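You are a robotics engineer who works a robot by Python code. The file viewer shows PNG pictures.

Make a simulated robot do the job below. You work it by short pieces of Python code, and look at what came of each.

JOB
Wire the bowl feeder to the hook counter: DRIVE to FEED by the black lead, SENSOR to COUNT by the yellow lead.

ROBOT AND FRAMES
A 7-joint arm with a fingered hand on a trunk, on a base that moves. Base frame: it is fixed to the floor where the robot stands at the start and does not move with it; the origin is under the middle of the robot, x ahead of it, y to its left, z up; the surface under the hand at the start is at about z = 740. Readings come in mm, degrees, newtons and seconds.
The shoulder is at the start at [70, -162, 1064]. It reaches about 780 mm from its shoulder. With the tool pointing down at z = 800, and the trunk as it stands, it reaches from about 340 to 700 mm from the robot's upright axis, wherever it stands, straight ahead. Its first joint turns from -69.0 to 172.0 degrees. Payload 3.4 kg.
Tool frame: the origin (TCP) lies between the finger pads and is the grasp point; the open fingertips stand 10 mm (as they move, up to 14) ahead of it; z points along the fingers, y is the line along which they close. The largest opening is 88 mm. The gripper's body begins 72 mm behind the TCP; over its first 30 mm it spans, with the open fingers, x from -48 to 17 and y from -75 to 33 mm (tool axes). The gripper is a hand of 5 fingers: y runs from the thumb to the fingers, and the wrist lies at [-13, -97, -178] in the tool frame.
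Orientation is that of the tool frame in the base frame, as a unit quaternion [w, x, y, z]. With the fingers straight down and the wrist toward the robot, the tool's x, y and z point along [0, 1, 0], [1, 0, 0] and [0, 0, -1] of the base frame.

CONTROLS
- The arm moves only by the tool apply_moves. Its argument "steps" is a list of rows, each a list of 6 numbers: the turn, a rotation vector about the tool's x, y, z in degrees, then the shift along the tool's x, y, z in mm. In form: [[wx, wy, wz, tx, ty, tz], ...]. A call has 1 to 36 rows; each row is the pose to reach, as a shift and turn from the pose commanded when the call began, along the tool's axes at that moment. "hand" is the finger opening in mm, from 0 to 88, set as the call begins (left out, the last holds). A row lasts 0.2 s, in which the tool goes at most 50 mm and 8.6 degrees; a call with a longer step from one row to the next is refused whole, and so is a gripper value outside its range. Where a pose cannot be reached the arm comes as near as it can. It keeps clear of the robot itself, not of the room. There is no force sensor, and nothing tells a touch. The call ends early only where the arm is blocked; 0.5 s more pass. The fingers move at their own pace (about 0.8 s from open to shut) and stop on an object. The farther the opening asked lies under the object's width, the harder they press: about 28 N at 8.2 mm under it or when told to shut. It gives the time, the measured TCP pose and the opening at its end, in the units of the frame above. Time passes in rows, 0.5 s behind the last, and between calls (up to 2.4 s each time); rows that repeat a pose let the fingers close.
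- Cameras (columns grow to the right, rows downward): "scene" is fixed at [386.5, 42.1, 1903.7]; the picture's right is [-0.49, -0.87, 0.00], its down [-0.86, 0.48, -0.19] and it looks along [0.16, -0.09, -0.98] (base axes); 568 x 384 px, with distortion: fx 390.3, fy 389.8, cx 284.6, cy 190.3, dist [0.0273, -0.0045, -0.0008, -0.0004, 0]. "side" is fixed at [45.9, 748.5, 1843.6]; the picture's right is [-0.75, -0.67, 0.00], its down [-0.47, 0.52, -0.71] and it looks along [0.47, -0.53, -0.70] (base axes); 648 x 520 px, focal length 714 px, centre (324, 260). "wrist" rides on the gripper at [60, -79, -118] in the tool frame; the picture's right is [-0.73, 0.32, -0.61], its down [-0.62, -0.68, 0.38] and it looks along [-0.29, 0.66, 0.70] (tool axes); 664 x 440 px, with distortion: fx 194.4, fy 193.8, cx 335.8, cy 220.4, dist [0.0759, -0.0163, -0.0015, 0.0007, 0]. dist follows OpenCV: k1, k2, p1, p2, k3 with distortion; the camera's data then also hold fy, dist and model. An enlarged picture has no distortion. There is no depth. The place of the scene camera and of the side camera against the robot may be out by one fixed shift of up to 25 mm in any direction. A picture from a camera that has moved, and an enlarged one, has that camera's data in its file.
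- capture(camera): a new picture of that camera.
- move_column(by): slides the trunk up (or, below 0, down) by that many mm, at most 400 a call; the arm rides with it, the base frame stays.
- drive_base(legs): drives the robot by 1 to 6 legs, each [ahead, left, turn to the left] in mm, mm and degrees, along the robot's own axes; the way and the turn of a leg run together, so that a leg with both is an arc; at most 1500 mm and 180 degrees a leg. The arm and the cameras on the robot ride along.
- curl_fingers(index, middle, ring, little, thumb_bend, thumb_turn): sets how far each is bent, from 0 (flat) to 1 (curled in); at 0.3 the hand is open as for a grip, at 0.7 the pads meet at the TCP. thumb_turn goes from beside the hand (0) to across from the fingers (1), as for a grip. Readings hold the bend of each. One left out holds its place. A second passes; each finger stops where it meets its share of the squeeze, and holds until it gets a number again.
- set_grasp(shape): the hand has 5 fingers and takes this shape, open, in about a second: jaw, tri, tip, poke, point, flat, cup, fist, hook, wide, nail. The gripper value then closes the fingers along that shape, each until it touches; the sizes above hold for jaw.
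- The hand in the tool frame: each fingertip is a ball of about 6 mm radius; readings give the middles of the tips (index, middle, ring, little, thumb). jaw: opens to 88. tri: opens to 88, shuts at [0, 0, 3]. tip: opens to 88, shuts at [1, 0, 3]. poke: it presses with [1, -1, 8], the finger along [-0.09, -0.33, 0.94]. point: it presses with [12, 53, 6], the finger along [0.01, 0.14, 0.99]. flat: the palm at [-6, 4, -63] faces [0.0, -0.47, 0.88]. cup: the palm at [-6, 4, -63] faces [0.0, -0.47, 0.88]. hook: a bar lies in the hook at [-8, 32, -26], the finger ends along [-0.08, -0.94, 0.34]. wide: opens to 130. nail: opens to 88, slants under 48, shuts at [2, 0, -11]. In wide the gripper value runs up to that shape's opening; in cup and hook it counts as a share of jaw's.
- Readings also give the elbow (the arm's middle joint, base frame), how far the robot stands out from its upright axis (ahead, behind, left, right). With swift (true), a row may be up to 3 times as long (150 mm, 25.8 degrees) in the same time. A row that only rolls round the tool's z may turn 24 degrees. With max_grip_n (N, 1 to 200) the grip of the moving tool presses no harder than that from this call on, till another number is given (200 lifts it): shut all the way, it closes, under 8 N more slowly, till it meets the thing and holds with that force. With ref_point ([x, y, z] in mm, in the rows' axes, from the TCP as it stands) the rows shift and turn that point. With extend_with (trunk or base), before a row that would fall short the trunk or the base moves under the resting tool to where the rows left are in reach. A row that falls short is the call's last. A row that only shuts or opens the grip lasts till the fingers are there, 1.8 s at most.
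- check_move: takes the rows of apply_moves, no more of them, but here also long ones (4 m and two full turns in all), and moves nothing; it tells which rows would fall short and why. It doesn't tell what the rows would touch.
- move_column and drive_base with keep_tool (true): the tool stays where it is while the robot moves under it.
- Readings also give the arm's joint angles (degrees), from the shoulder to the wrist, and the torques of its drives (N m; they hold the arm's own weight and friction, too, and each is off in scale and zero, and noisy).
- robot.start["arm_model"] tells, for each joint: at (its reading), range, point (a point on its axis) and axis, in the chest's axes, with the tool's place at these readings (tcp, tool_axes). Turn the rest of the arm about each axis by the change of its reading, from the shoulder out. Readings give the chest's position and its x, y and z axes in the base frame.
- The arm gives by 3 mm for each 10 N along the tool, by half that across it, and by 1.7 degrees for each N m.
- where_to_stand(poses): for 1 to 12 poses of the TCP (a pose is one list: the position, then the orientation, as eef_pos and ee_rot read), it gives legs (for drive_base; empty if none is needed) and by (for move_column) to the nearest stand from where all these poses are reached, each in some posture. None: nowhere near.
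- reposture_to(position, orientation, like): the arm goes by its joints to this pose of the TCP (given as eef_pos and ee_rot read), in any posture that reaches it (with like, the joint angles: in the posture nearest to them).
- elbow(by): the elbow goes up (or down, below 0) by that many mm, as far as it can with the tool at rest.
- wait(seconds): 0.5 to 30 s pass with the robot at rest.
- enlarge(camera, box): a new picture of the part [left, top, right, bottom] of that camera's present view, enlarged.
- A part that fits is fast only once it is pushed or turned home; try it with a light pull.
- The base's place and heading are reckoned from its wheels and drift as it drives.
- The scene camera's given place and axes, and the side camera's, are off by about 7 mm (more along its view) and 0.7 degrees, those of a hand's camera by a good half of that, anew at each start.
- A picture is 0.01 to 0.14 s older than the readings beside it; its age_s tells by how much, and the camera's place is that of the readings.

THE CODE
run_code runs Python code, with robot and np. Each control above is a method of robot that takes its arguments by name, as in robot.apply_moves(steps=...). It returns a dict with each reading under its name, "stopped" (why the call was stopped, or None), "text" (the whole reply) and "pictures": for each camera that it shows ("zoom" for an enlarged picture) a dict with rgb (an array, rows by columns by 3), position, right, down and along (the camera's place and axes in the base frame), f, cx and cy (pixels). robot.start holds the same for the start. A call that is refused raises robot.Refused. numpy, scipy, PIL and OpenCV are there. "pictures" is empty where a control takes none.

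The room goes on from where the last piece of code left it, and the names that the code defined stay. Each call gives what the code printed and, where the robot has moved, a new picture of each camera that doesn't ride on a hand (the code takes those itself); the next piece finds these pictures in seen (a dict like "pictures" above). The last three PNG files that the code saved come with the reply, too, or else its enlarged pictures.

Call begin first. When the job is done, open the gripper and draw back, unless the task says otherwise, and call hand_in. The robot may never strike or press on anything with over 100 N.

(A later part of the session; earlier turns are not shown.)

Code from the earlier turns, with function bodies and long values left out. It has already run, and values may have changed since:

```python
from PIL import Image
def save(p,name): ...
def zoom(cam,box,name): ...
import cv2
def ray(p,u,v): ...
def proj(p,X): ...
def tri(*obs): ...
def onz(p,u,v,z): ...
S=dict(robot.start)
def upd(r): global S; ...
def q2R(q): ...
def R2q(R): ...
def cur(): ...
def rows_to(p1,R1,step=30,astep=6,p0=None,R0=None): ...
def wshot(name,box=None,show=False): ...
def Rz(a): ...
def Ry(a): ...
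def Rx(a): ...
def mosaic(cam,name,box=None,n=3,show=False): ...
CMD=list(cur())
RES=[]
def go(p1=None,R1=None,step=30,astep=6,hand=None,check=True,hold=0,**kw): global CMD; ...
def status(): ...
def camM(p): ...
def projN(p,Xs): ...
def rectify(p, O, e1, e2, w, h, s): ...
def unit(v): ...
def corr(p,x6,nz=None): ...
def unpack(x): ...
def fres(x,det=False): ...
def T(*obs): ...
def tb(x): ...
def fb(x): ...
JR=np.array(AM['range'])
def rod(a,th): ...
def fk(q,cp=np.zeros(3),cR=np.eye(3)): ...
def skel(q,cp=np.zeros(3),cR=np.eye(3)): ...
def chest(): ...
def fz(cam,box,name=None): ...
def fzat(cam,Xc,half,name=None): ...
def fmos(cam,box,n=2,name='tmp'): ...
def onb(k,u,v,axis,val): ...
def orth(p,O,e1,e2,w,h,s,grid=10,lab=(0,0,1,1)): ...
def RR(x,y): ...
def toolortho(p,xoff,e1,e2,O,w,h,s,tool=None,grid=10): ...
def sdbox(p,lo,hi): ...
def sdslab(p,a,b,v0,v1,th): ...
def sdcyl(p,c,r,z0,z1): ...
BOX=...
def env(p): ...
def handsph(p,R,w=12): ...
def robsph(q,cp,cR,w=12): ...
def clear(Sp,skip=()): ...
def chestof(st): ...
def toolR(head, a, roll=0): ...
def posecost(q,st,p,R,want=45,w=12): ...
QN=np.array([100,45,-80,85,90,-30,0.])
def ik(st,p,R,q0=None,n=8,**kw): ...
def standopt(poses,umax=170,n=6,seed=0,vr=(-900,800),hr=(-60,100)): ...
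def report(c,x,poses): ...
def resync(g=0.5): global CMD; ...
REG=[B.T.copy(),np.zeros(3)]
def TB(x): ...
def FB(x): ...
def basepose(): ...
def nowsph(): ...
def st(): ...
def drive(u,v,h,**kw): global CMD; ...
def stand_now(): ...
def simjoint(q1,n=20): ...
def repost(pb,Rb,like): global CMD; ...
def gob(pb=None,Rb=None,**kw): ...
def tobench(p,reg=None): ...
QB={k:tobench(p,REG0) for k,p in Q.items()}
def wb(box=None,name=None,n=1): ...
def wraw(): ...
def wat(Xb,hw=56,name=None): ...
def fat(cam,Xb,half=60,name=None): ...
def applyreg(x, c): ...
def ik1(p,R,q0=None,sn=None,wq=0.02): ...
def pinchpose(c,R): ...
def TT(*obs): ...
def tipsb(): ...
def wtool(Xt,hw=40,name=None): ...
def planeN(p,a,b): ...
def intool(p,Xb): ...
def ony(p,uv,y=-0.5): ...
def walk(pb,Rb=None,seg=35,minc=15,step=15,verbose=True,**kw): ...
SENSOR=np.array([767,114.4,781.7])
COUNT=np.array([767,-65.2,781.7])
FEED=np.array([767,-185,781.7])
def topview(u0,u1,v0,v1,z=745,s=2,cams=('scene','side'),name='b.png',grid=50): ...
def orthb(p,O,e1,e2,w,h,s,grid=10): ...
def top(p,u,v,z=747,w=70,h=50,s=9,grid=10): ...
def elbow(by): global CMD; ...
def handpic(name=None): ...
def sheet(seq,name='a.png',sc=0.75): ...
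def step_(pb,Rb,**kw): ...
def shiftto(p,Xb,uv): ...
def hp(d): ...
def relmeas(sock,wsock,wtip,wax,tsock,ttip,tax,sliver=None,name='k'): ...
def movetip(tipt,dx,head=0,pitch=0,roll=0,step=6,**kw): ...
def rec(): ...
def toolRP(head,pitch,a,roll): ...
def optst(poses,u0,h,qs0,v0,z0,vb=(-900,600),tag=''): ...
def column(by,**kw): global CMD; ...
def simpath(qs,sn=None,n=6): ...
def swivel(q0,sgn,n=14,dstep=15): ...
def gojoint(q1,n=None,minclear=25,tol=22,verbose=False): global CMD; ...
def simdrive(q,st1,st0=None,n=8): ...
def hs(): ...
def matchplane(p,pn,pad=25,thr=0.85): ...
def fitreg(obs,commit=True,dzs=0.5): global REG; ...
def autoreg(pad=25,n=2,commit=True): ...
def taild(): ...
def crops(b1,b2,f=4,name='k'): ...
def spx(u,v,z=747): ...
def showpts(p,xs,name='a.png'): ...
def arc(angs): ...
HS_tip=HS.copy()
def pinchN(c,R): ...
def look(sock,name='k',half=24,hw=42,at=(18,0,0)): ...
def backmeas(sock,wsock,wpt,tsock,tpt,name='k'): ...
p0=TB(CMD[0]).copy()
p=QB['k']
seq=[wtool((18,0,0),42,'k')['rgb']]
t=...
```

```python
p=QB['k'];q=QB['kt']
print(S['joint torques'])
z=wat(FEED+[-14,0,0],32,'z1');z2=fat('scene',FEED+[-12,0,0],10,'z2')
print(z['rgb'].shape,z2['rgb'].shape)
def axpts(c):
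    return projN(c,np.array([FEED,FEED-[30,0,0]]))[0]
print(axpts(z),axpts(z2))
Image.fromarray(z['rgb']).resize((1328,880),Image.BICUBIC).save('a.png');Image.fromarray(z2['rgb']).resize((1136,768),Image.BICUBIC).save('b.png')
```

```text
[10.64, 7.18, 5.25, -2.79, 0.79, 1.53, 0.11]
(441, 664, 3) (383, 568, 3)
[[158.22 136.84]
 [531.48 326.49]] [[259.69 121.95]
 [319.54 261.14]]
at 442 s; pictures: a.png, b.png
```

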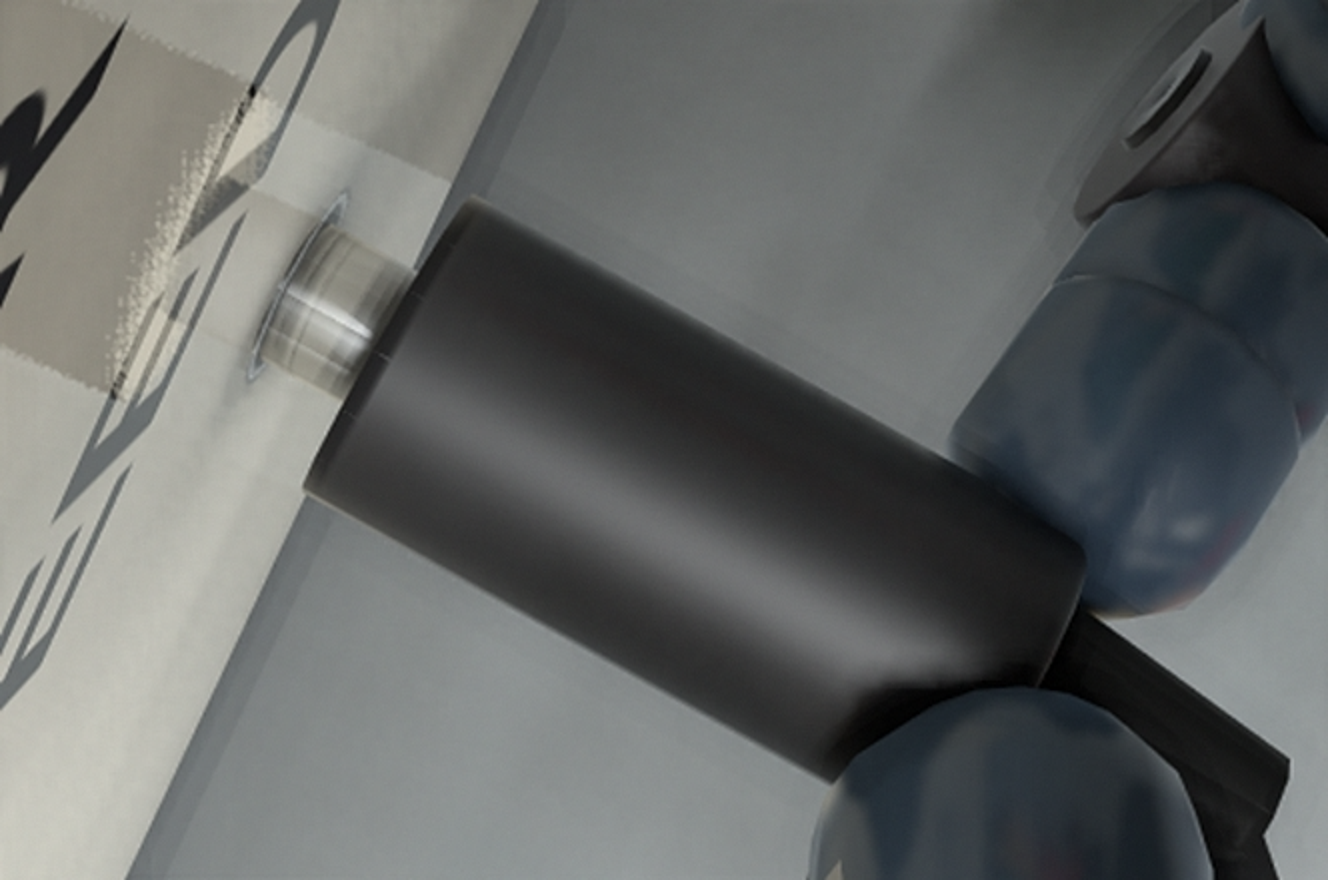

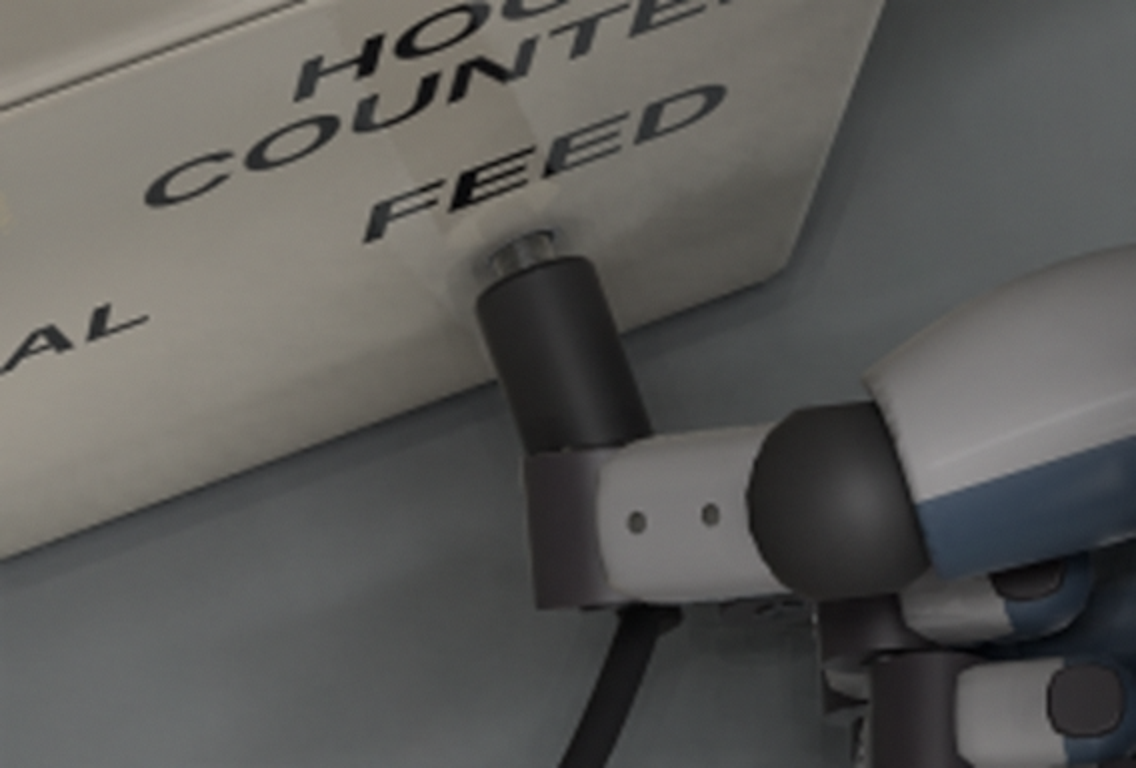

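```python
seq=[]
for d in ([9,-1.2,1.4],[10.5,-1.2,1.4]):
    gob(p0+d,step=2,hold=1)
    t=tipsb();print(d,np.round(RES[-1],1),S['gripper_width'],t[[0,4]].mean(0),np.array(S['fingertips'])[[0,4]].ravel(),S['joint torques'])
    seq.append(wtool((18,0,0),42,'k')['rgb'])
look(FEED)
Image.fromarray(np.hstack([cv2.resize(s,None,fx=.66,fy=.66) for s in seq])).save('b.png')
```

```text
[9, -1.2, 1.4] [-2.3  0.7 -1.7  0.1  0.5 -0.1] 5.6 [ 739.09 -184.43  780.64] [  2.3   9.8 -10.1   0.7  -8.7 -11. ] [11.83, 7.54, 5.04, -2.38, 0.82, 1.87, 0.21]
[10.5, -1.2, 1.4] [-3.7 -0.8 -1.9  0.1  0.4 -0.3] 5.6 [ 738.87 -186.16  780.81] [  2.3   9.8 -10.1  -0.1  -9.3 -11.9] [11.9, 7.1, 5.52, -2.64, 0.93, 1.84, 0.13]
at 443 s; pictures: scene, side, a.png, b.png
```

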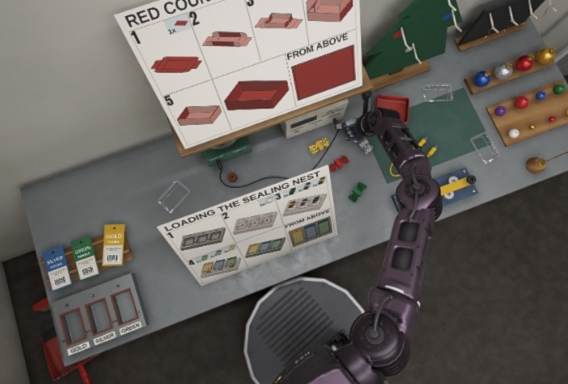

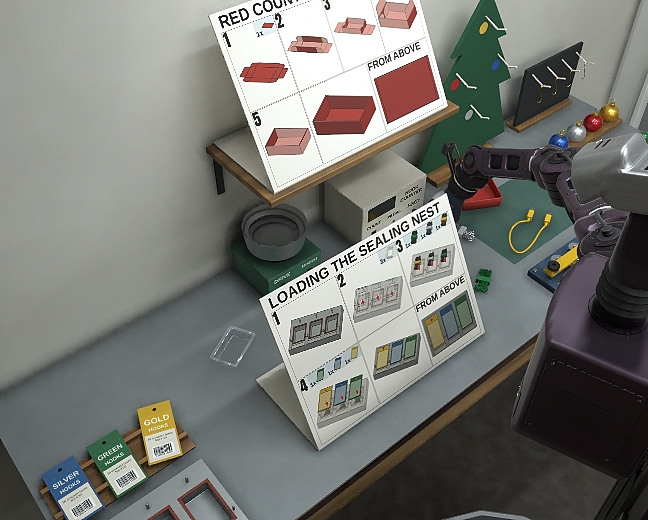

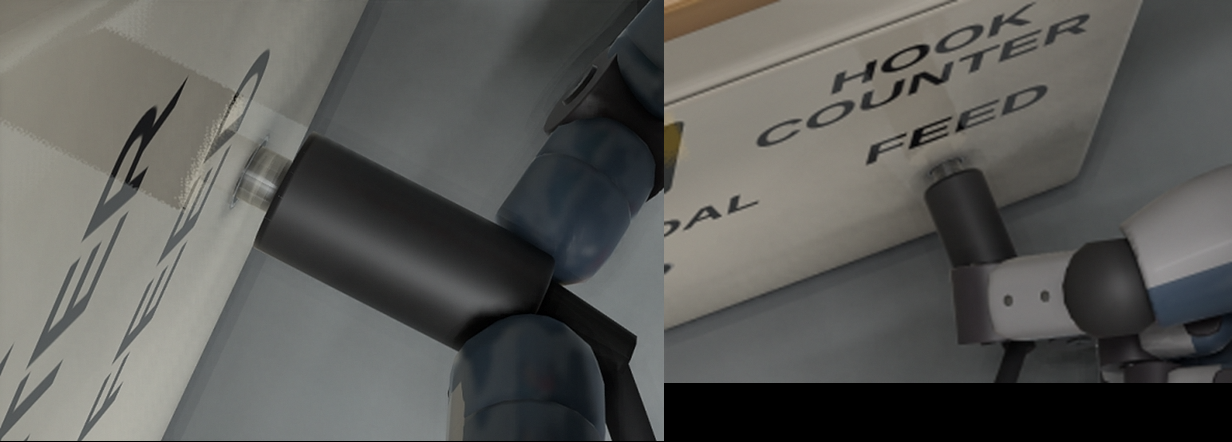

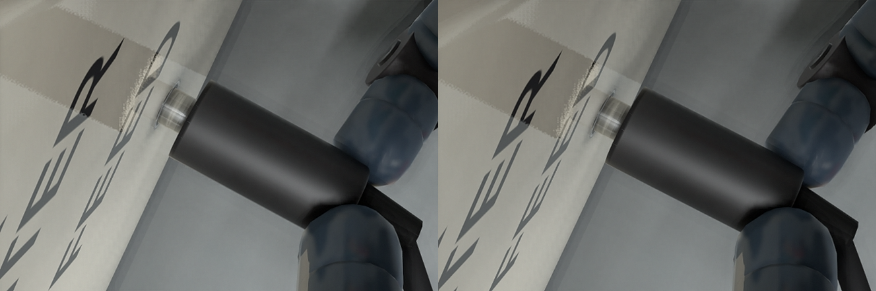

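```python
seq=[]
for d in ([12,-1.0,1.6],):
    gob(p0+d,step=2,hold=1)
    t=tipsb();print(d,np.round(RES[-1],1),S['gripper_width'],t[[0,4]].mean(0),np.array(S['fingertips'])[[0,4]].ravel(),S['joint torques'])
look(FEED)
```

```text
[12, -1.0, 1.6] [-4.  -2.2 -0.3  0.1  0.4 -0.2] 5.5 [ 740.64 -187.46  782.74] [  3.1   9.7 -10.1  -0.1  -9.3 -11.9] [12.27, 7.68, 4.76, -2.55, 0.82, 1.93, 0.15]
at 444 s; pictures: scene, side, a.png
```

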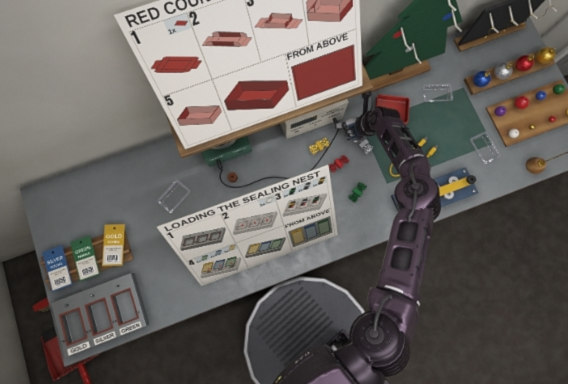

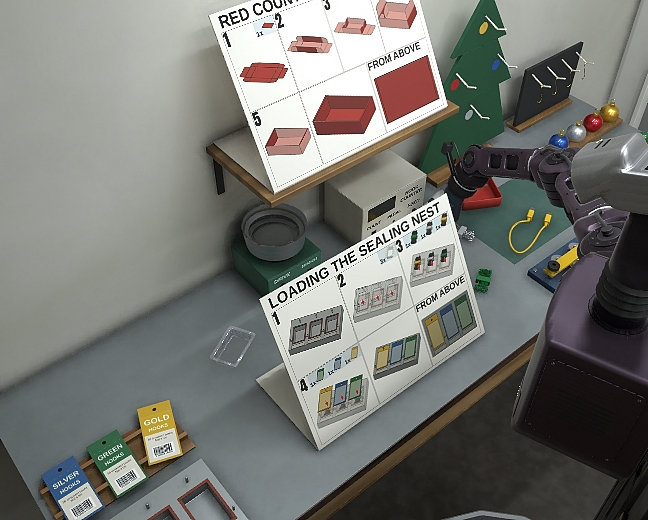

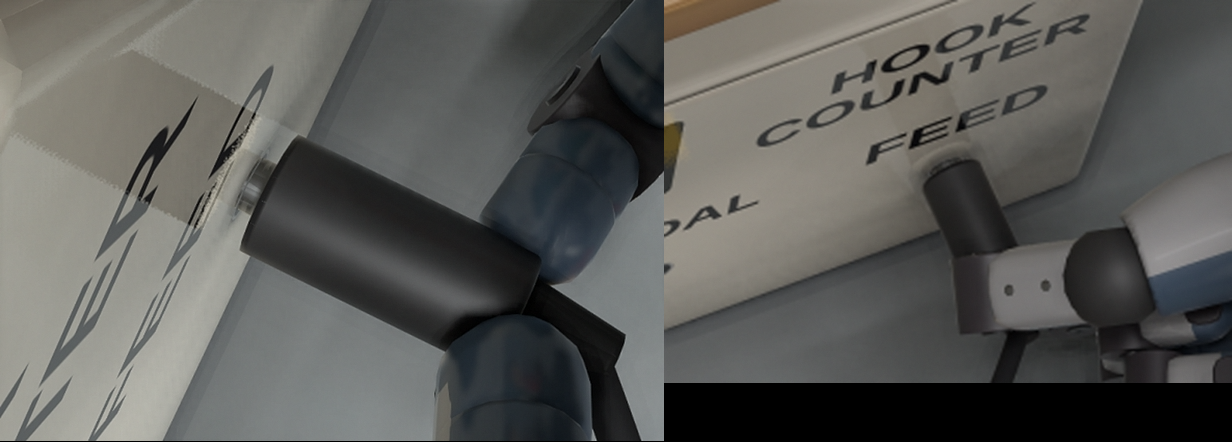

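```python
for d in ([13.8,-0.3,1.5],):
    gob(p0+d,step=2,hold=1)
    t=tipsb();print(d,np.round(RES[-1],1),S['gripper_width'],t[[0,4]].mean(0),np.array(S['fingertips'])[[0,4]].ravel(),S['joint torques'])
look(FEED)
```

```text
[13.8, -0.3, 1.5] [-3.7 -0.2 -0.3  0.   0.3 -0. ] 5.3 [ 742.89 -184.78  781.84] [  3.   10.3  -9.8   0.4  -8.5 -11.1] [12.22, 6.7, 4.84, -2.51, 0.85, 1.88, 0.17]
at 445 s; pictures: scene, side, a.png
```

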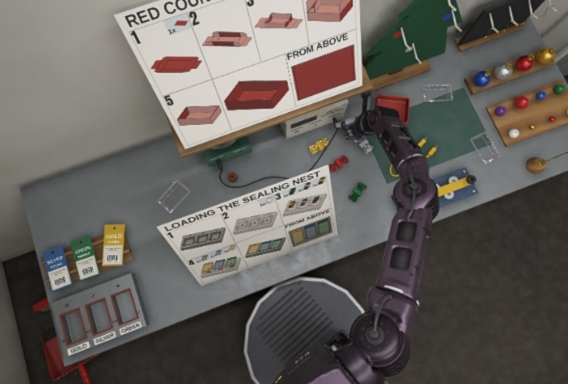

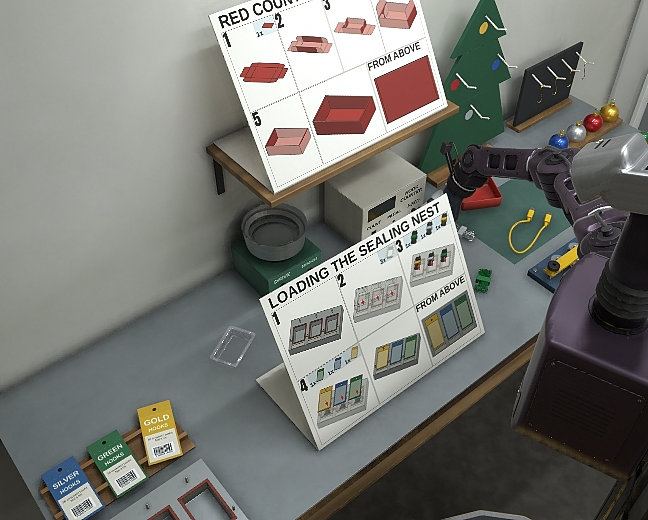

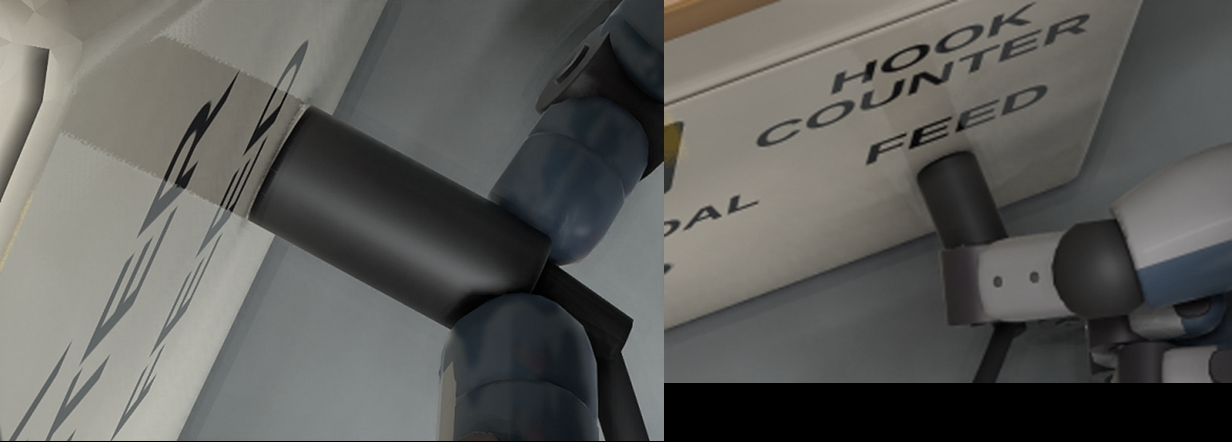

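```python
seq=[]
for d in ([15,-0.3,1.5],[12,-0.3,1.0],[10,-0.3,0.8]):
    gob(p0+d,step=2,hold=1)
    t=tipsb();print(d,np.round(RES[-1],1),S['gripper_width'],t[[0,4]].mean(0),S['joint torques'])
    seq.append(wat(FEED+[-8,0,0],24,'k')['rgb'])
go(hand=20,hold=3,check=False)
seq.append(wat(FEED+[-8,0,0],24,'k')['rgb'])
sheet(seq,'b.png')
look(FEED)
```

```text
[15, -0.3, 1.5] [-4.7 -0.5 -0.4  0.1  0.4 -0.2] 5.3 [ 742.9  -185.48  782.18] [12.34, 6.37, 5.78, -2.65, 1.11, 2.28, 0.17]
[12, -0.3, 1.0] [-1.9 -0.8  0.   0.   0.2 -0.1] 5.3 [ 742.82 -185.04  782.02] [10.14, 7.06, 4.16, -1.2, 0.77, 1.17, 0.14]
[10, -0.3, 0.8] [-0.5 -1.9 -0.6  0.1  0.2 -0.1] 5.3 [ 742.35 -185.93  781.2 ] [9.92, 7.02, 3.44, -1.35, 0.67, 0.25, -0.04]
Traceback (most recent call last):
  File "code127", line 8, in <module>
    sheet(seq,'b.png')
    ~~~~~^^^^^^^^^^^^^
  File "code45", line 12, in sheet
    for t,w,p in seq:
        ^^^^^
ValueError: too many values to unpack (expected 3)
at 448 s; pictures: scene, side, 1091_zoom.png, 1095_zoom.png, 1098_zoom.png
```

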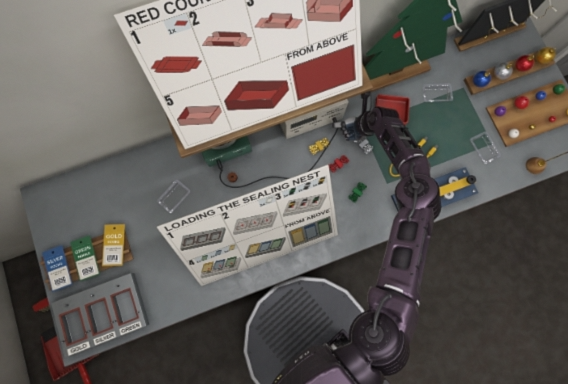

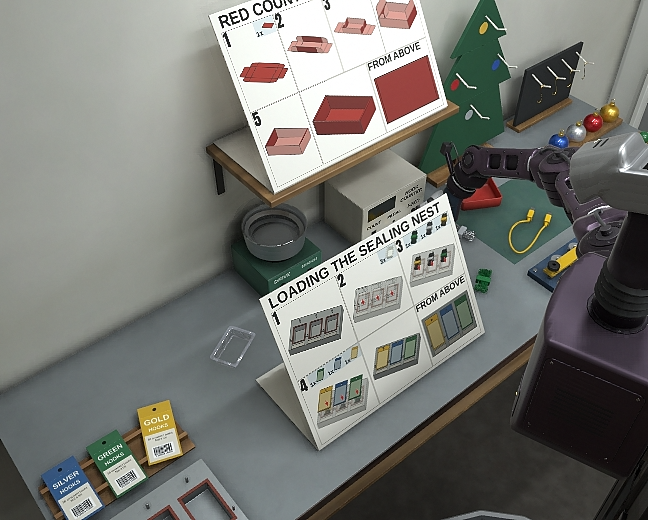

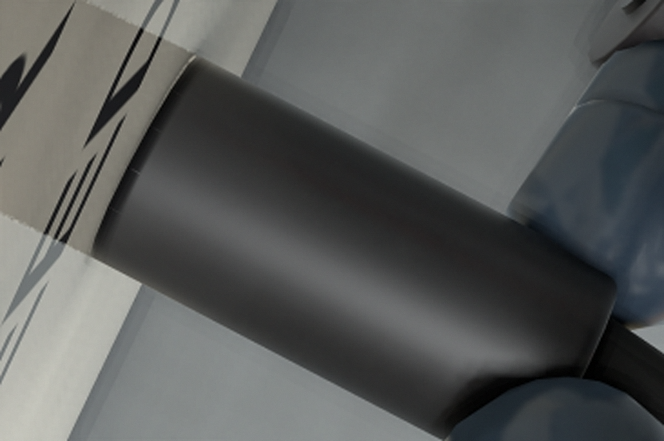

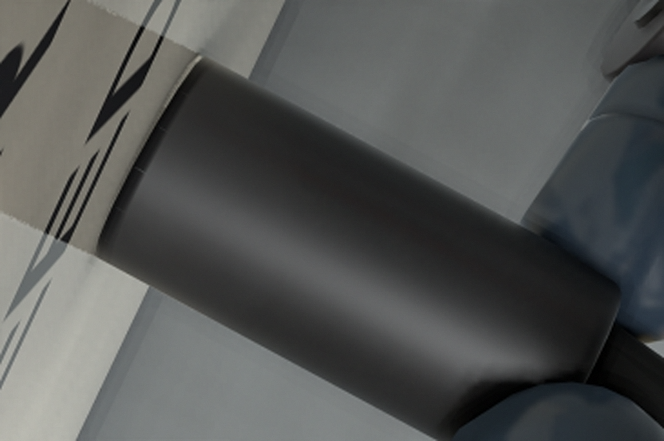

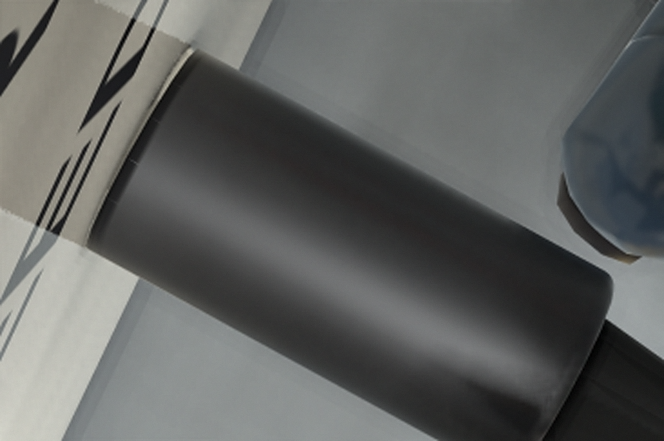

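```python
st()
pb=TB(CMD[0]);Rb=REG[0]@CMD[1]
for d in (0,4,8):
    print(d,clear(handsph(pb+[d,0,0],Rb,20))[:3])
print(BOX.keys() if hasattr(BOX,'keys') else BOX)
```

```text
tcp [ 744.7 -176.3  775.8] res [-0.4 -1.4 -0.7  0.1  0.2  0. ] w 20.8 J [ 57  65 -90  43 130 -46  83] elbow [ 436. -205. 1069.] cz 1153.5 | arm [(39.9, 'tree', 2), (44.7, 'counter', 2)] hand [(11.7, 'table', 1), (19.4, 'counter', 0)]
0 [(11.3, 'table', 1), (17.4, 'counter', 1), (21.4, 'silver', 9)]
4 [(11.3, 'table', 1), (13.4, 'counter', 1), (21.5, 'silver', 9)]
8 [(9.4, 'counter', 1), (11.3, 'table', 1), (22.0, 'silver', 9)]
dict_keys(['table', 'wall', 'feeder', 'counter', 'shelf', 'bracket', 'foot', 'cards', 'nest', 'blister', 'gold', 'red', 'silver', 'green', 'tray', 'tree', 'straightener', 'grommet', 'baubles'])
at 448 s; pictures: none, as the robot has not moved
```

```python
def grid(ims,name='b.png',nc=2,sc=1.0):
    ims=[cv2.resize(i,(int(664*sc),int(440*sc))) for i in ims]
    while len(ims)%nc: ims.append(np.zeros_like(ims[0]))
    Image.fromarray(np.vstack([np.hstack(ims[i:i+nc]) for i in range(0,len(ims),nc)])).save(name)
gob(p0+[16.5,0.2,0.8],step=3,hold=1)
seq=[wat(FEED+[-14,0,0],36,'k')['rgb']]
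go(hand=0,hold=5,check=False,max_grip_n=16)
print(np.round(RES[-1],1),S['gripper_width'],tipsb()[[0,4]].mean(0),S['joint torques'])
seq.append(wat(FEED+[-14,0,0],36,'k')['rgb'])
for d in (15.3,14.3):
    gob(p0+[d,0.2,0.8],step=2,hold=1)
    print(d,np.round(RES[-1],1),S['gripper_width'],tipsb()[[0,4]].mean(0),S['joint torques'])
    seq.append(wat(FEED+[-14,0,0],36,'k')['rgb'])
grid(seq)
```

```text
[ 1.  -1.1 -1.8  0.1  0.3 -0.2] 7.6 [ 751.02 -185.22  781.4 ] [9.99, 7.64, 3.43, -1.54, 0.59, 0.31, -0.02]
15.3 [ 1.8 -1.  -1.5  0.   0.2 -0.1] 7.5 [ 750.69 -184.97  781.7 ] [9.08, 8.56, 2.51, -1.09, 0.35, -0.34, -0.05]
14.3 [ 1.   0.1 -1.2  0.1  0.2 -0.1] 7.2 [ 748.74 -184.06  781.98] [8.81, 8.81, 2.08, -1.28, 0.3, -0.47, 0.05]
at 453 s; pictures: scene, side, b.png
```

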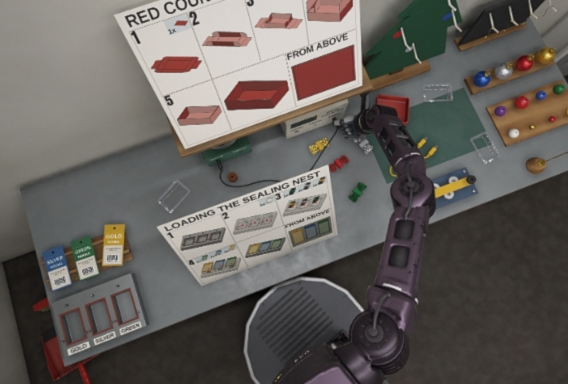

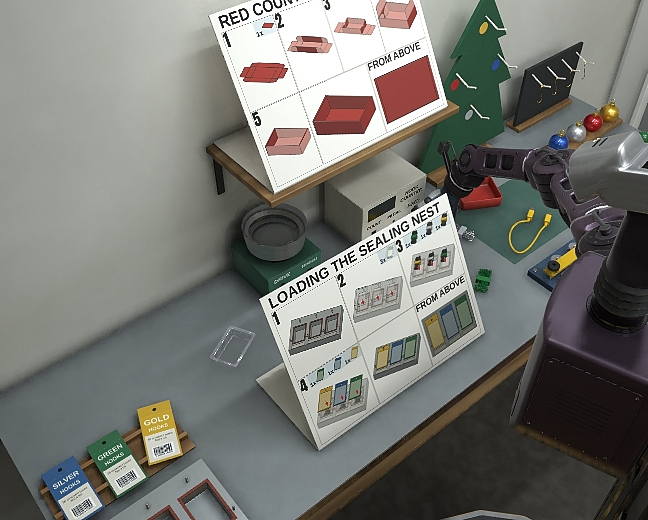

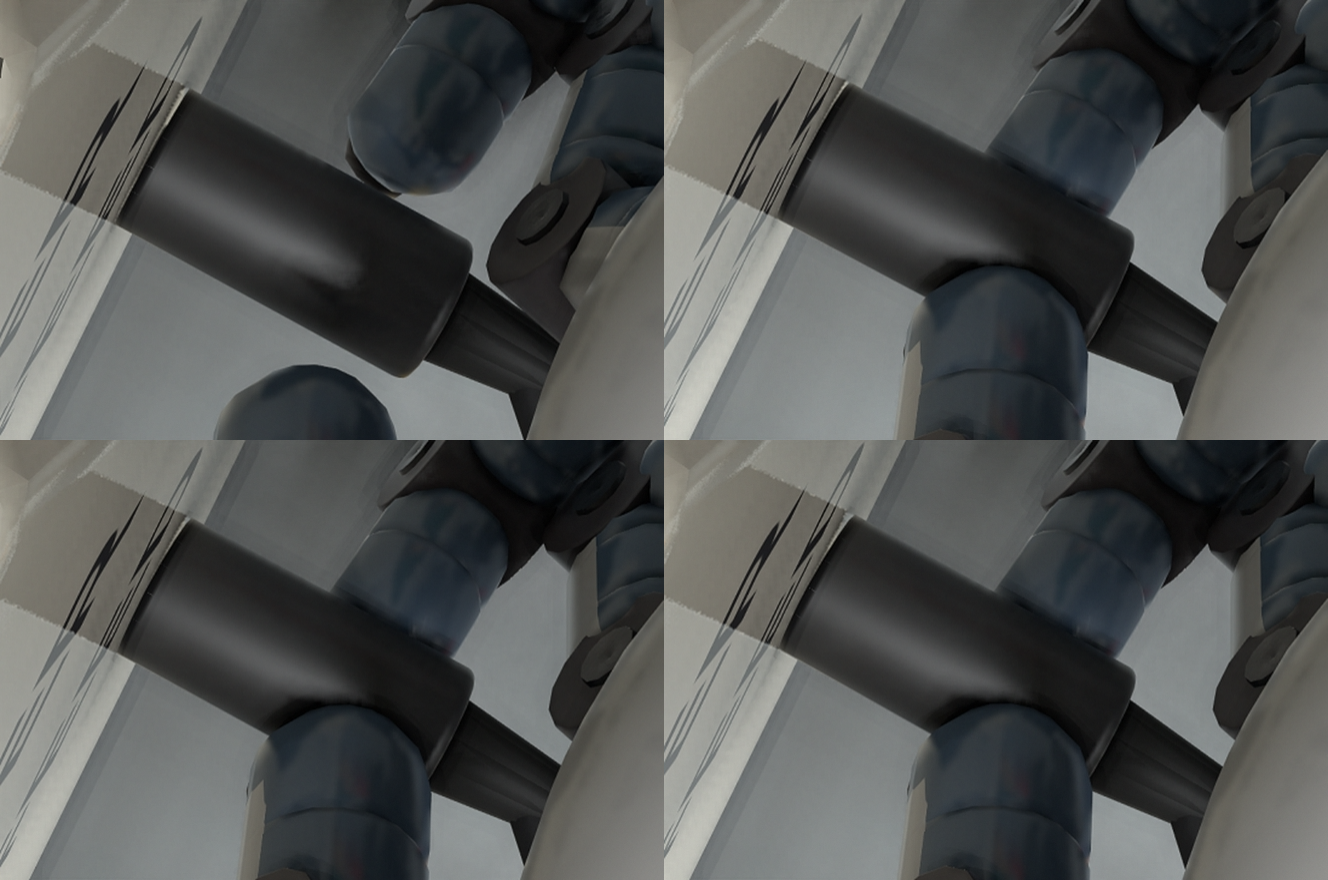

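```python
for d in (18.3,16.5):
    gob(p0+[d,0.2,0.8],step=2,hold=1)
    print(d,np.round(RES[-1],1),S['gripper_width'],S['joint torques'])
go(hand=26,hold=3,check=False)
seq=[wat(FEED+[-14,0,0],36,'k')['rgb']]
pb=TB(CMD[0]);Rb=REG[0]@CMD[1]
# withdraw along -tool z (to the right and up), then up
gob(pb-Rb[:,2]*22+[0,0,2],step=5)
seq.append(wat(FEED+[-14,0,0],36,'k')['rgb']);st()
gob(TB(CMD[0])+[-15,-10,35],step=10);st()
seq.append(wat(FEED+[-14,0,0],36,'k')['rgb'])
seq.append(wb(None,'w')['rgb'])
grid(seq)
```

```text
18.3 [-0.8 -0.5 -0.4  0.2  0.3 -0.2] 7.2 [10.69, 8.26, 3.98, -2.21, 0.72, 0.94, -0.01]
16.5 [ 0.8 -0.6 -0.5  0.1  0.3 -0.2] 7.4 [10.83, 8.92, 3.29, -1.21, 0.58, 0.5, 0.06]
tcp [ 742.9 -192.6  788.9] res [-0.5 -1.  -0.6  0.   0.2 -0. ] w 26.9 J [ 58  66 -88  41 130 -49  81] elbow [ 433. -210. 1074.] cz 1154.0 | arm [(29.7, 'tree', 2), (55.6, 'counter', 0)] hand [(21.0, 'counter', 0), (22.9, 'table', 1)]
tcp [ 728.7 -201.8  824.2] res [ 0.4 -0.3 -0.3  0.   0.2 -0. ] w 26.9 J [ 61  74 -88  53 125 -49  88] elbow [ 410. -239. 1101.] cz 1154.0 | arm [(38.6, 'tree', 2), (58.2, 'shelf', 5)] hand [(36.6, 'counter', 0), (46.0, 'silver', 1)]
at 459 s; pictures: scene, side, b.png
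```

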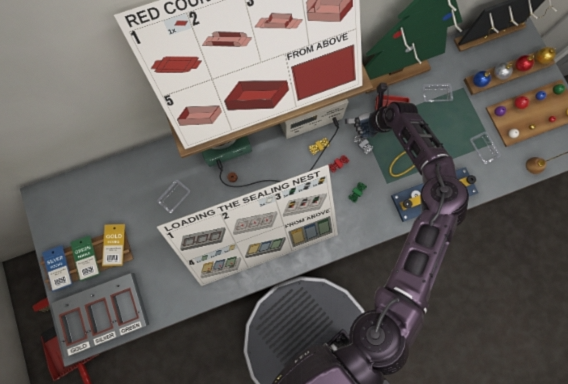

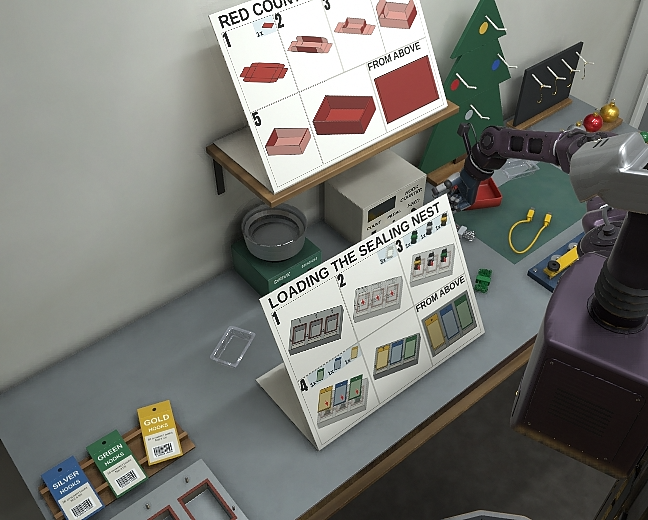

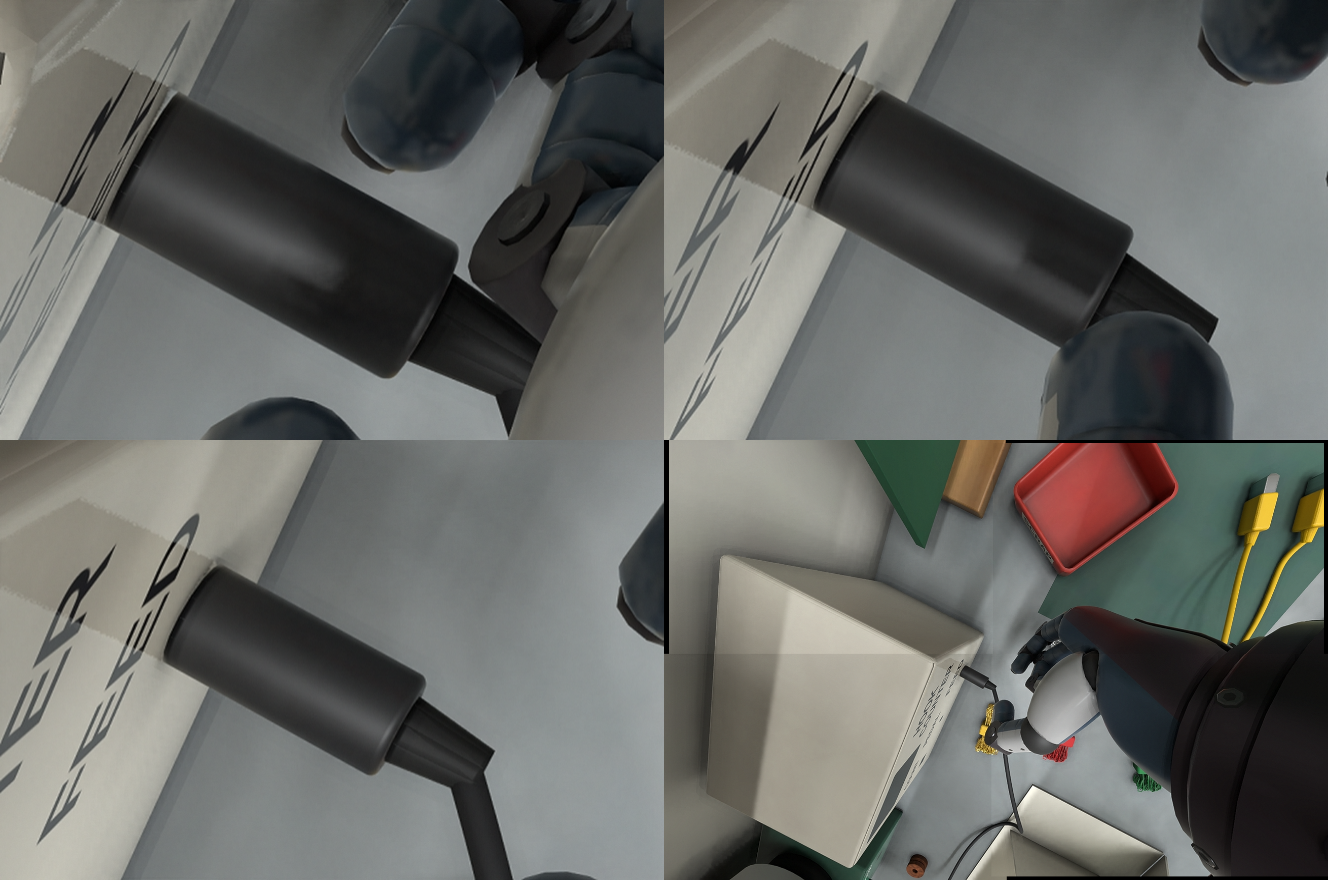

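```python
ims=[]
ims.append(wat([608,-415,749],30,'y1')['rgb'])
ims.append(wat(COUNT,22,'c1')['rgb'])
ims.append(fat('side',[590,-425,749],16,'y2')['rgb'])
ims.append(fat('scene',COUNT,10,'c2')['rgb'])
grid(ims)
print([k for k in QB.keys()])
```

```text
['s_black', 's_yellow', 't_yellow', 't_black', 't_feeder', 't_counter', 'scene0', 'side0', 's_dev', 'c0', 'c0z', 'c0y', 'c1', 'm1', 'mscene', 'mside', 'm2', 'm3', 'm4', 'm5', 'm6', 'm7', 'm8', 'tmp', 'm9', 'L1', 'b1', 'b2', 'b3', 'b4', 'b5', 'h1', 'h1t', 'h1s', 'k', 'kt', 'L2', 'topscene', 'topside', 'pt', 'L3', 'g0', 't0', 't1', 't2', 't3', 't4', 't5', 'd1', 'L4', 't6', 'reg', 'z1', 'z2', 'w', 'y1', 'y2', 'c2']
at 459 s; pictures: b.png
```

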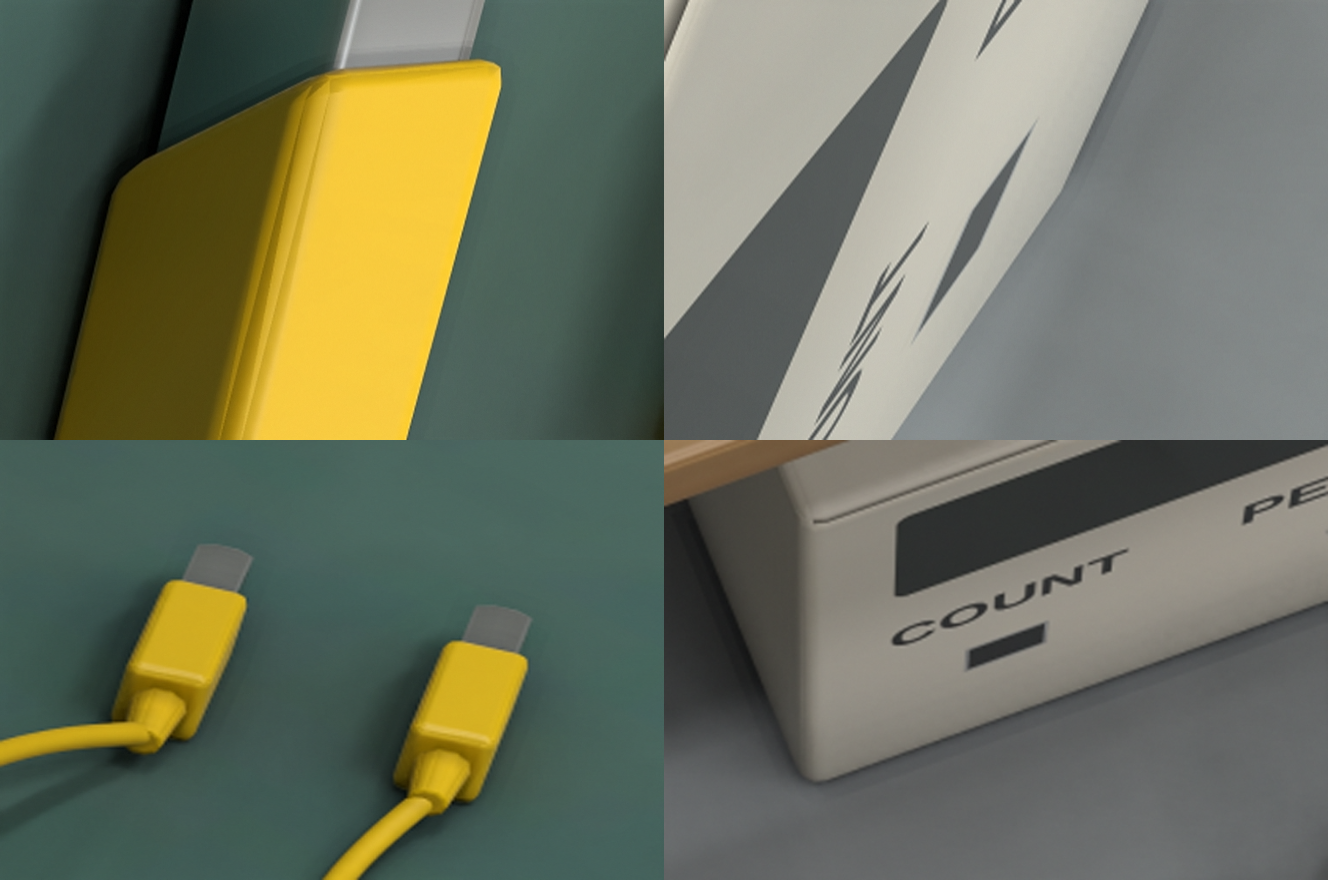

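```python
print(JR,QN,stand_now());HS=HS_tip
qn=np.array(S['joint angles'])
for nm,sock in(('COUNT',COUNT),('SENSOR',SENSOR)):
  for a,roll in((35,90),(35,75),(45,75)):
    R=toolR(0,a,roll);p=pinchpose(sock-[15,0,0],R)
    print(nm,a,roll,ik1(p,R)[1],clear(handsph(p,R))[:3])
for hd in(-63,):
  for a in (15,30):
    R=toolR(hd,a,0);p=pinchpose([606,-412,751],R)
    print('pick',hd,a,ik1(p,R)[1])
    for h in(20,-10,-40):
        optst([(p,R)],100,h,[qn],0,1200,tag='h%d'%h)
```

```text
[[ -66.  170.]
 [ -23.  147.]
 [-147.  147.]
 [   2.  144.]
 [-164.  164.]
 [ -81.   81.]
 [-172.  172.]] [100.  45. -80.  85.  90. -30.   0.] [ 102.41  132.03   19.8  1154.  ]
COUNT 35 90 q [ 34  59 -59  50 150 -41  83] err 0.6 elbow [ 413. -196. 1015.] wrist [ 636. -205.  878.] arm [(18.5, 'counter', 2), (44.9, 'red', 0)] hand [(-5.0, 'gold', 4), (7.0, 'table', 4)] [(-5.0, 'gold', 4), (7.0, 'table', 4), (8.9, 'counter', 0)]
COUNT 35 75 q [ 50  66 -85  64 138 -25  99] err 0.3 elbow [ 424. -211. 1061.] wrist [ 637. -176.  911.] arm [(30.8, 'counter', 2), (68.0, 'red', 0)] hand [(2.5, 'gold', 5), (14.5, 'table', 5)] [(2.3, 'gold', 5), (8.9, 'counter', 0), (14.3, 'table', 5)]
COUNT 45 75 q [  59   68 -100   73  135   -8  113] err 0.0 elbow [ 426. -216. 1077.] wrist [ 615. -155.  905.] arm [(49.5, 'counter', 2), (60.8, 'sign', 6)] hand [(1.3, 'gold', 5), (13.2, 'table', 5)] [(1.3, 'gold', 5), (8.8, 'counter', 0), (13.2, 'table', 5)]
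SENSOR 35 90 q [ 46  51 -75  69 128 -17 114] err 3.2 elbow [ 448. -151. 1010.] wrist [641. -32. 877.] arm [(-16.8, 'sign', 9), (14.2, 'counter', 2)] hand [(6.7, 'table', 4), (38.4, 'grommet', 0)] [(7.0, 'table', 4), (8.9, 'feeder', 0), (17.5, 'counter', 27)]
SENSOR 35 75 q [ 49  51 -74  75  75 -26 161] err 3.2 elbow [ 454. -149. 1019.] wrist [643.  -2. 911.] arm [(-31.3, 'sign', 9), (20.4, 'leg', 6)] hand [(14.1, 'table', 5), (41.2, 'grommet', 0)] [(8.9, 'feeder', 0), (14.3, 'table', 5), (18.2, 'bowl', 17)]
SENSOR 45 75 q [ 29  43 -41  81  47 -40 172] err 4.6 elbow [ 416. -135.  957.] wrist [623.  17. 908.] arm [(-41.1, 'sign', 9), (-10.5, 'leg', 7)] hand [(14.2, 'table', 5), (39.7, 'grommet', 11)] [(8.8, 'feeder', 0), (12.8, 'leg', 26), (13.2, 'table', 5)]
pick -63 15 q [  59   55 -133   15  115  -70  143] err 9.8 elbow [ 452. -168. 1038.] wrist [ 646. -305.  927.] arm [(83.1, 'tray', 0), (89.4, 'tree', 2)] hand [(6.6, 'table', 0), (53.8, 'straightener', 13)]
h20 cost 12.9 [ 100.   48.   20. 1176.]
      [  67   53 -135   32  108  -73  160] el [ 467. -239. 1078.] [(72.0, 'tray', 0), (75.1, 'tree', 2)]
h-10 cost 329.5 [ 100.  -21.  -10. 1133.]
      [  80   11 -147   31  113  -81  166] el [ 425. -288. 1058.] [(79.1, 'tray', 0), (85.6, 'tree', 2)]
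h-40 cost 4402.8 [ 100.  -60.  -40. 1039.]
      [  91  -23 -147   31  115  -81  164] el [ 350. -302. 1021.] [(78.2, 'straightener', 0), (93.4, 'table', 0)]
pick -63 30 q [  61   55 -133   25  100  -66  165] err 0.2 elbow [ 455. -168. 1045.] wrist [ 645. -278.  901.] arm [(66.3, 'tray', 0), (73.4, 'table', 0)] hand [(3.1, 'table', 0), (55.2, 'straightener', 13)]
h20 cost 7.6 [ 100.  174.   20. 1079.]
      [  75   65 -134   31   91  -70  160] el [ 444. -158. 1021.] [(66.2, 'tray', 0), (73.2, 'table', 0)]
h-10 cost 100.0 [ 100.  102.  -10. 1071.]
      [  81   19 -140   23   94  -81  164] el [ 411. -201. 1001.] [(68.0, 'tray', 0), (73.5, 'table', 0)]
h-40 cost 2508.9 [ 100.   15.  -40. 1015.]
      [  88  -21 -147   23  101  -81  165] el [ 346. -237.  979.] [(67.5, 'straightener', 0), (75.2, 'table', 0)]
at 459 s; pictures: none, as the robot has not moved
```

```python
for a,roll in((30,90),(30,78),(38,78)):
    R=toolR(0,a,roll);p=pinchpose(SENSOR-[15,0,0],R)
    for u0,h in((100,20),(100,50),(100,80)):
        optst([(p,R),(p+[-25,0,0],R)],u0,h,[np.array([40,60,-60,50,130,-30,90.])],0,1150,tag='SENSOR a%d r%d h%d'%(a,roll,h))
for a in (30,35):
    R=toolR(-63,a,-14);p=pinchpose([606,-412,751],R)
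    print('pick',a,ik1(p,R,np.array([61,55,-133,25,100,-66,165.]))[1])
    for h in(20,35,50):
        optst([(p,R)],100,h,[np.array([61,55,-133,25,100,-66,165.])],150,1100,tag='h%d'%h)
print(S['text'])
```

```text
SENSOR a30 r90 h20 cost 361.5 [ 100.  -14.   20. 1071.]
      [ 47  36 -55  76  69 -36 163] el [ 467. -223.  903.] [(4.7, 'counter', 2), (28.3, 'sign', 9)]
      [ 45  38 -56  83  66 -35 169] el [ 460. -238.  902.] [(18.5, 'leg', 1), (21.3, 'sign', 8)]
SENSOR a30 r90 h50 cost 333.8 [ 100. -115.   50. 1116.]
      [  72   62 -115   82  152   11  122] el [ 567. -213. 1053.] [(4.9, 'counter', 2), (29.0, 'sign', 9)]
      [  72   63 -117   87  155   15  119] el [ 566. -221. 1056.] [(17.7, 'leg', 1), (22.4, 'sign', 8)]
SENSOR a30 r90 h80 cost 329.6 [ 100. -211.   80. 1122.]
      [-12  80 -29  81 152  12 122] el [ 569. -214. 1054.] [(4.9, 'counter', 2), (29.5, 'sign', 9)]
      [-21  81 -22  86 155  16 119] el [ 569. -221. 1056.] [(17.6, 'leg', 1), (22.8, 'sign', 8)]
SENSOR a30 r78 h20 cost 572.0 [ 100. -103.   20. 1047.]
      [ 54  18 -49  68  48 -56 170] el [ 483. -213.  884.] [(19.8, 'sign', 9), (21.8, 'counter', 2)]
      [ 49  18 -45  76  45 -60 172] el [ 473. -220.  868.] [(11.9, 'sign', 9), (17.6, 'leg', 5)]
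SENSOR a30 r78 h50 cost 941.4 [ 100.  -87.   50. 1141.]
      [ 14  46 -15  82  49 -45 171] el [ 486. -215.  936.] [(12.9, 'sign', 9), (20.7, 'counter', 2)]
      [  87   60 -140   88  164   15  116] el [ 574. -171. 1111.] [(-6.8, 'sign', 9), (19.1, 'leg', 5)]
SENSOR a30 r78 h80 cost 1043.2 [ 100. -165.   80. 1151.]
      [  69   87 -126   82  153   13  131] el [ 578. -147. 1122.] [(-2.3, 'sign', 10), (21.3, 'counter', 2)]
      [ 39  89 -94  88 158  16 124] el [ 577. -158. 1122.] [(-10.2, 'sign', 9), (19.0, 'leg', 5)]
SENSOR a38 r78 h20 cost 2175.4 [ 100.  312.   20. 1218.]
      [ 38  54 -71  44 147 -31  83] el [ 425.   10. 1066.] [(-35.1, 'sign', 8), (-20.6, 'leg', 8)]
      [ 34  59 -69  55 146 -26  85] el [ 408.  -15. 1074.] [(-35.0, 'sign', 8), (-20.6, 'leg', 7)]
SENSOR a38 r78 h50 cost 1992.0 [ 100.  -47.   50. 1189.]
      [  81   54 -145   79  154   21  137] el [ 572. -110. 1136.] [(-11.9, 'sign', 9), (16.8, 'leg', 5)]
      [  67   63 -122   85  164   21  112] el [ 562. -156. 1112.] [(-25.0, 'sign', 10), (-1.7, 'leg', 5)]
SENSOR a38 r78 h80 cost 1568.8 [ 100.  -86.   80. 1155.]
      [-52  99 -24  90 139  29 162] el [ 580.  -55. 1158.] [(-10.1, 'sign', 9), (15.6, 'leg', 5)]
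      [-52 101 -27  95 141  34 161] el [ 580.  -46. 1165.] [(-21.7, 'sign', 9), (-2.7, 'leg', 5)]
pick 30 q [  56   48 -134   14   97  -73  159] err 11.0 elbow [ 457. -140. 1013.] wrist [ 653. -255.  882.] arm [(57.3, 'tray', 0), (59.1, 'silver', 0)] hand [(6.0, 'table', 17), (53.0, 'straightener', 13)]
h20 cost 71.9 [ 100.  129.   20. 1092.]
      [  69   54 -137   26   92  -81  160] el [ 468. -161. 1002.] [(41.7, 'tray', 0), (54.1, 'silver', 0)]
h35 cost 23.1 [ 100.  132.   35. 1090.]
      [  58   72 -134   29  100  -75  160] el [ 486. -144. 1012.] [(41.1, 'tray', 0), (44.9, 'sign', 14)]
h50 cost 13.6 [ 100.  106.   50. 1090.]
      [ -8  83 -72  35 103 -71 162] el [ 499. -139. 1024.] [(36.6, 'sign', 14), (41.0, 'tray', 0)]
pick 35 q [  54   47 -134   14   94  -73  164] err 8.4 elbow [ 456. -136. 1007.] wrist [ 651. -247.  872.] arm [(50.3, 'silver', 0), (52.6, 'tray', 0)] hand [(4.8, 'table', 17), (52.7, 'straightener', 13)]
h20 cost 56.7 [ 100.  169.   20. 1055.]
      [  72   58 -135   26   84  -80  160] el [ 460. -139.  981.] [(39.7, 'tray', 0), (45.1, 'silver', 0)]
h35 cost 23.5 [ 100.  165.   35. 1057.]
      [  62   76 -133   32   91  -74  162] el [ 477. -128.  997.] [(37.2, 'sign', 14), (39.5, 'tray', 0)]
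h50 cost 25.6 [ 100.  133.   50. 1076.]
      [-33  80 -37  33  89 -72 164] el [ 486. -125. 1007.] [(33.4, 'sign', 14), (39.4, 'tray', 0)]
time: 458.6
eef_pos: [694.0, -303.7, 824.0]
ee_rot: [-0.453, 0.855, -0.14, 0.208]
gripper_width: 26.9
shape: nail
bend: [0.69, 0.93, 0.95, 0.96, 0.5, 1.0]
fingertips: [[1.7, 20.6, -10.7], [-7.5, -2.8, -40.3], [-21.2, -5.6, -47.0], [-30.2, -6.5, -52.0], [1.0, -19.2, -12.2]]
joint angles: [60.8, 74.5, -88.5, 53.2, 124.8, -48.7, 87.5]
joint torques: [6.65, 7.8, 3.54, -1.91, 0.32, 0.21, -0.05]
elbow: [374.7, -293.2, 1100.3]
joints allow a turn about the tool's z of: [20.0, -30.0]
trunk travel left (down, up): [-640.0, 300.0]
robot x, y, heading: [123.9, 119.1, 11.3]
stands out: [483.0, 261.0, 261.0, 631.0]
chest position: [121.7, 115.3, 1154.0]
chest axes: [[0.98, 0.1992, -0.0004], [-0.1992, 0.98, 0.0028], [0.001, -0.0026, 1.0]]
at 459 s; pictures: none, as the robot has not moved
```

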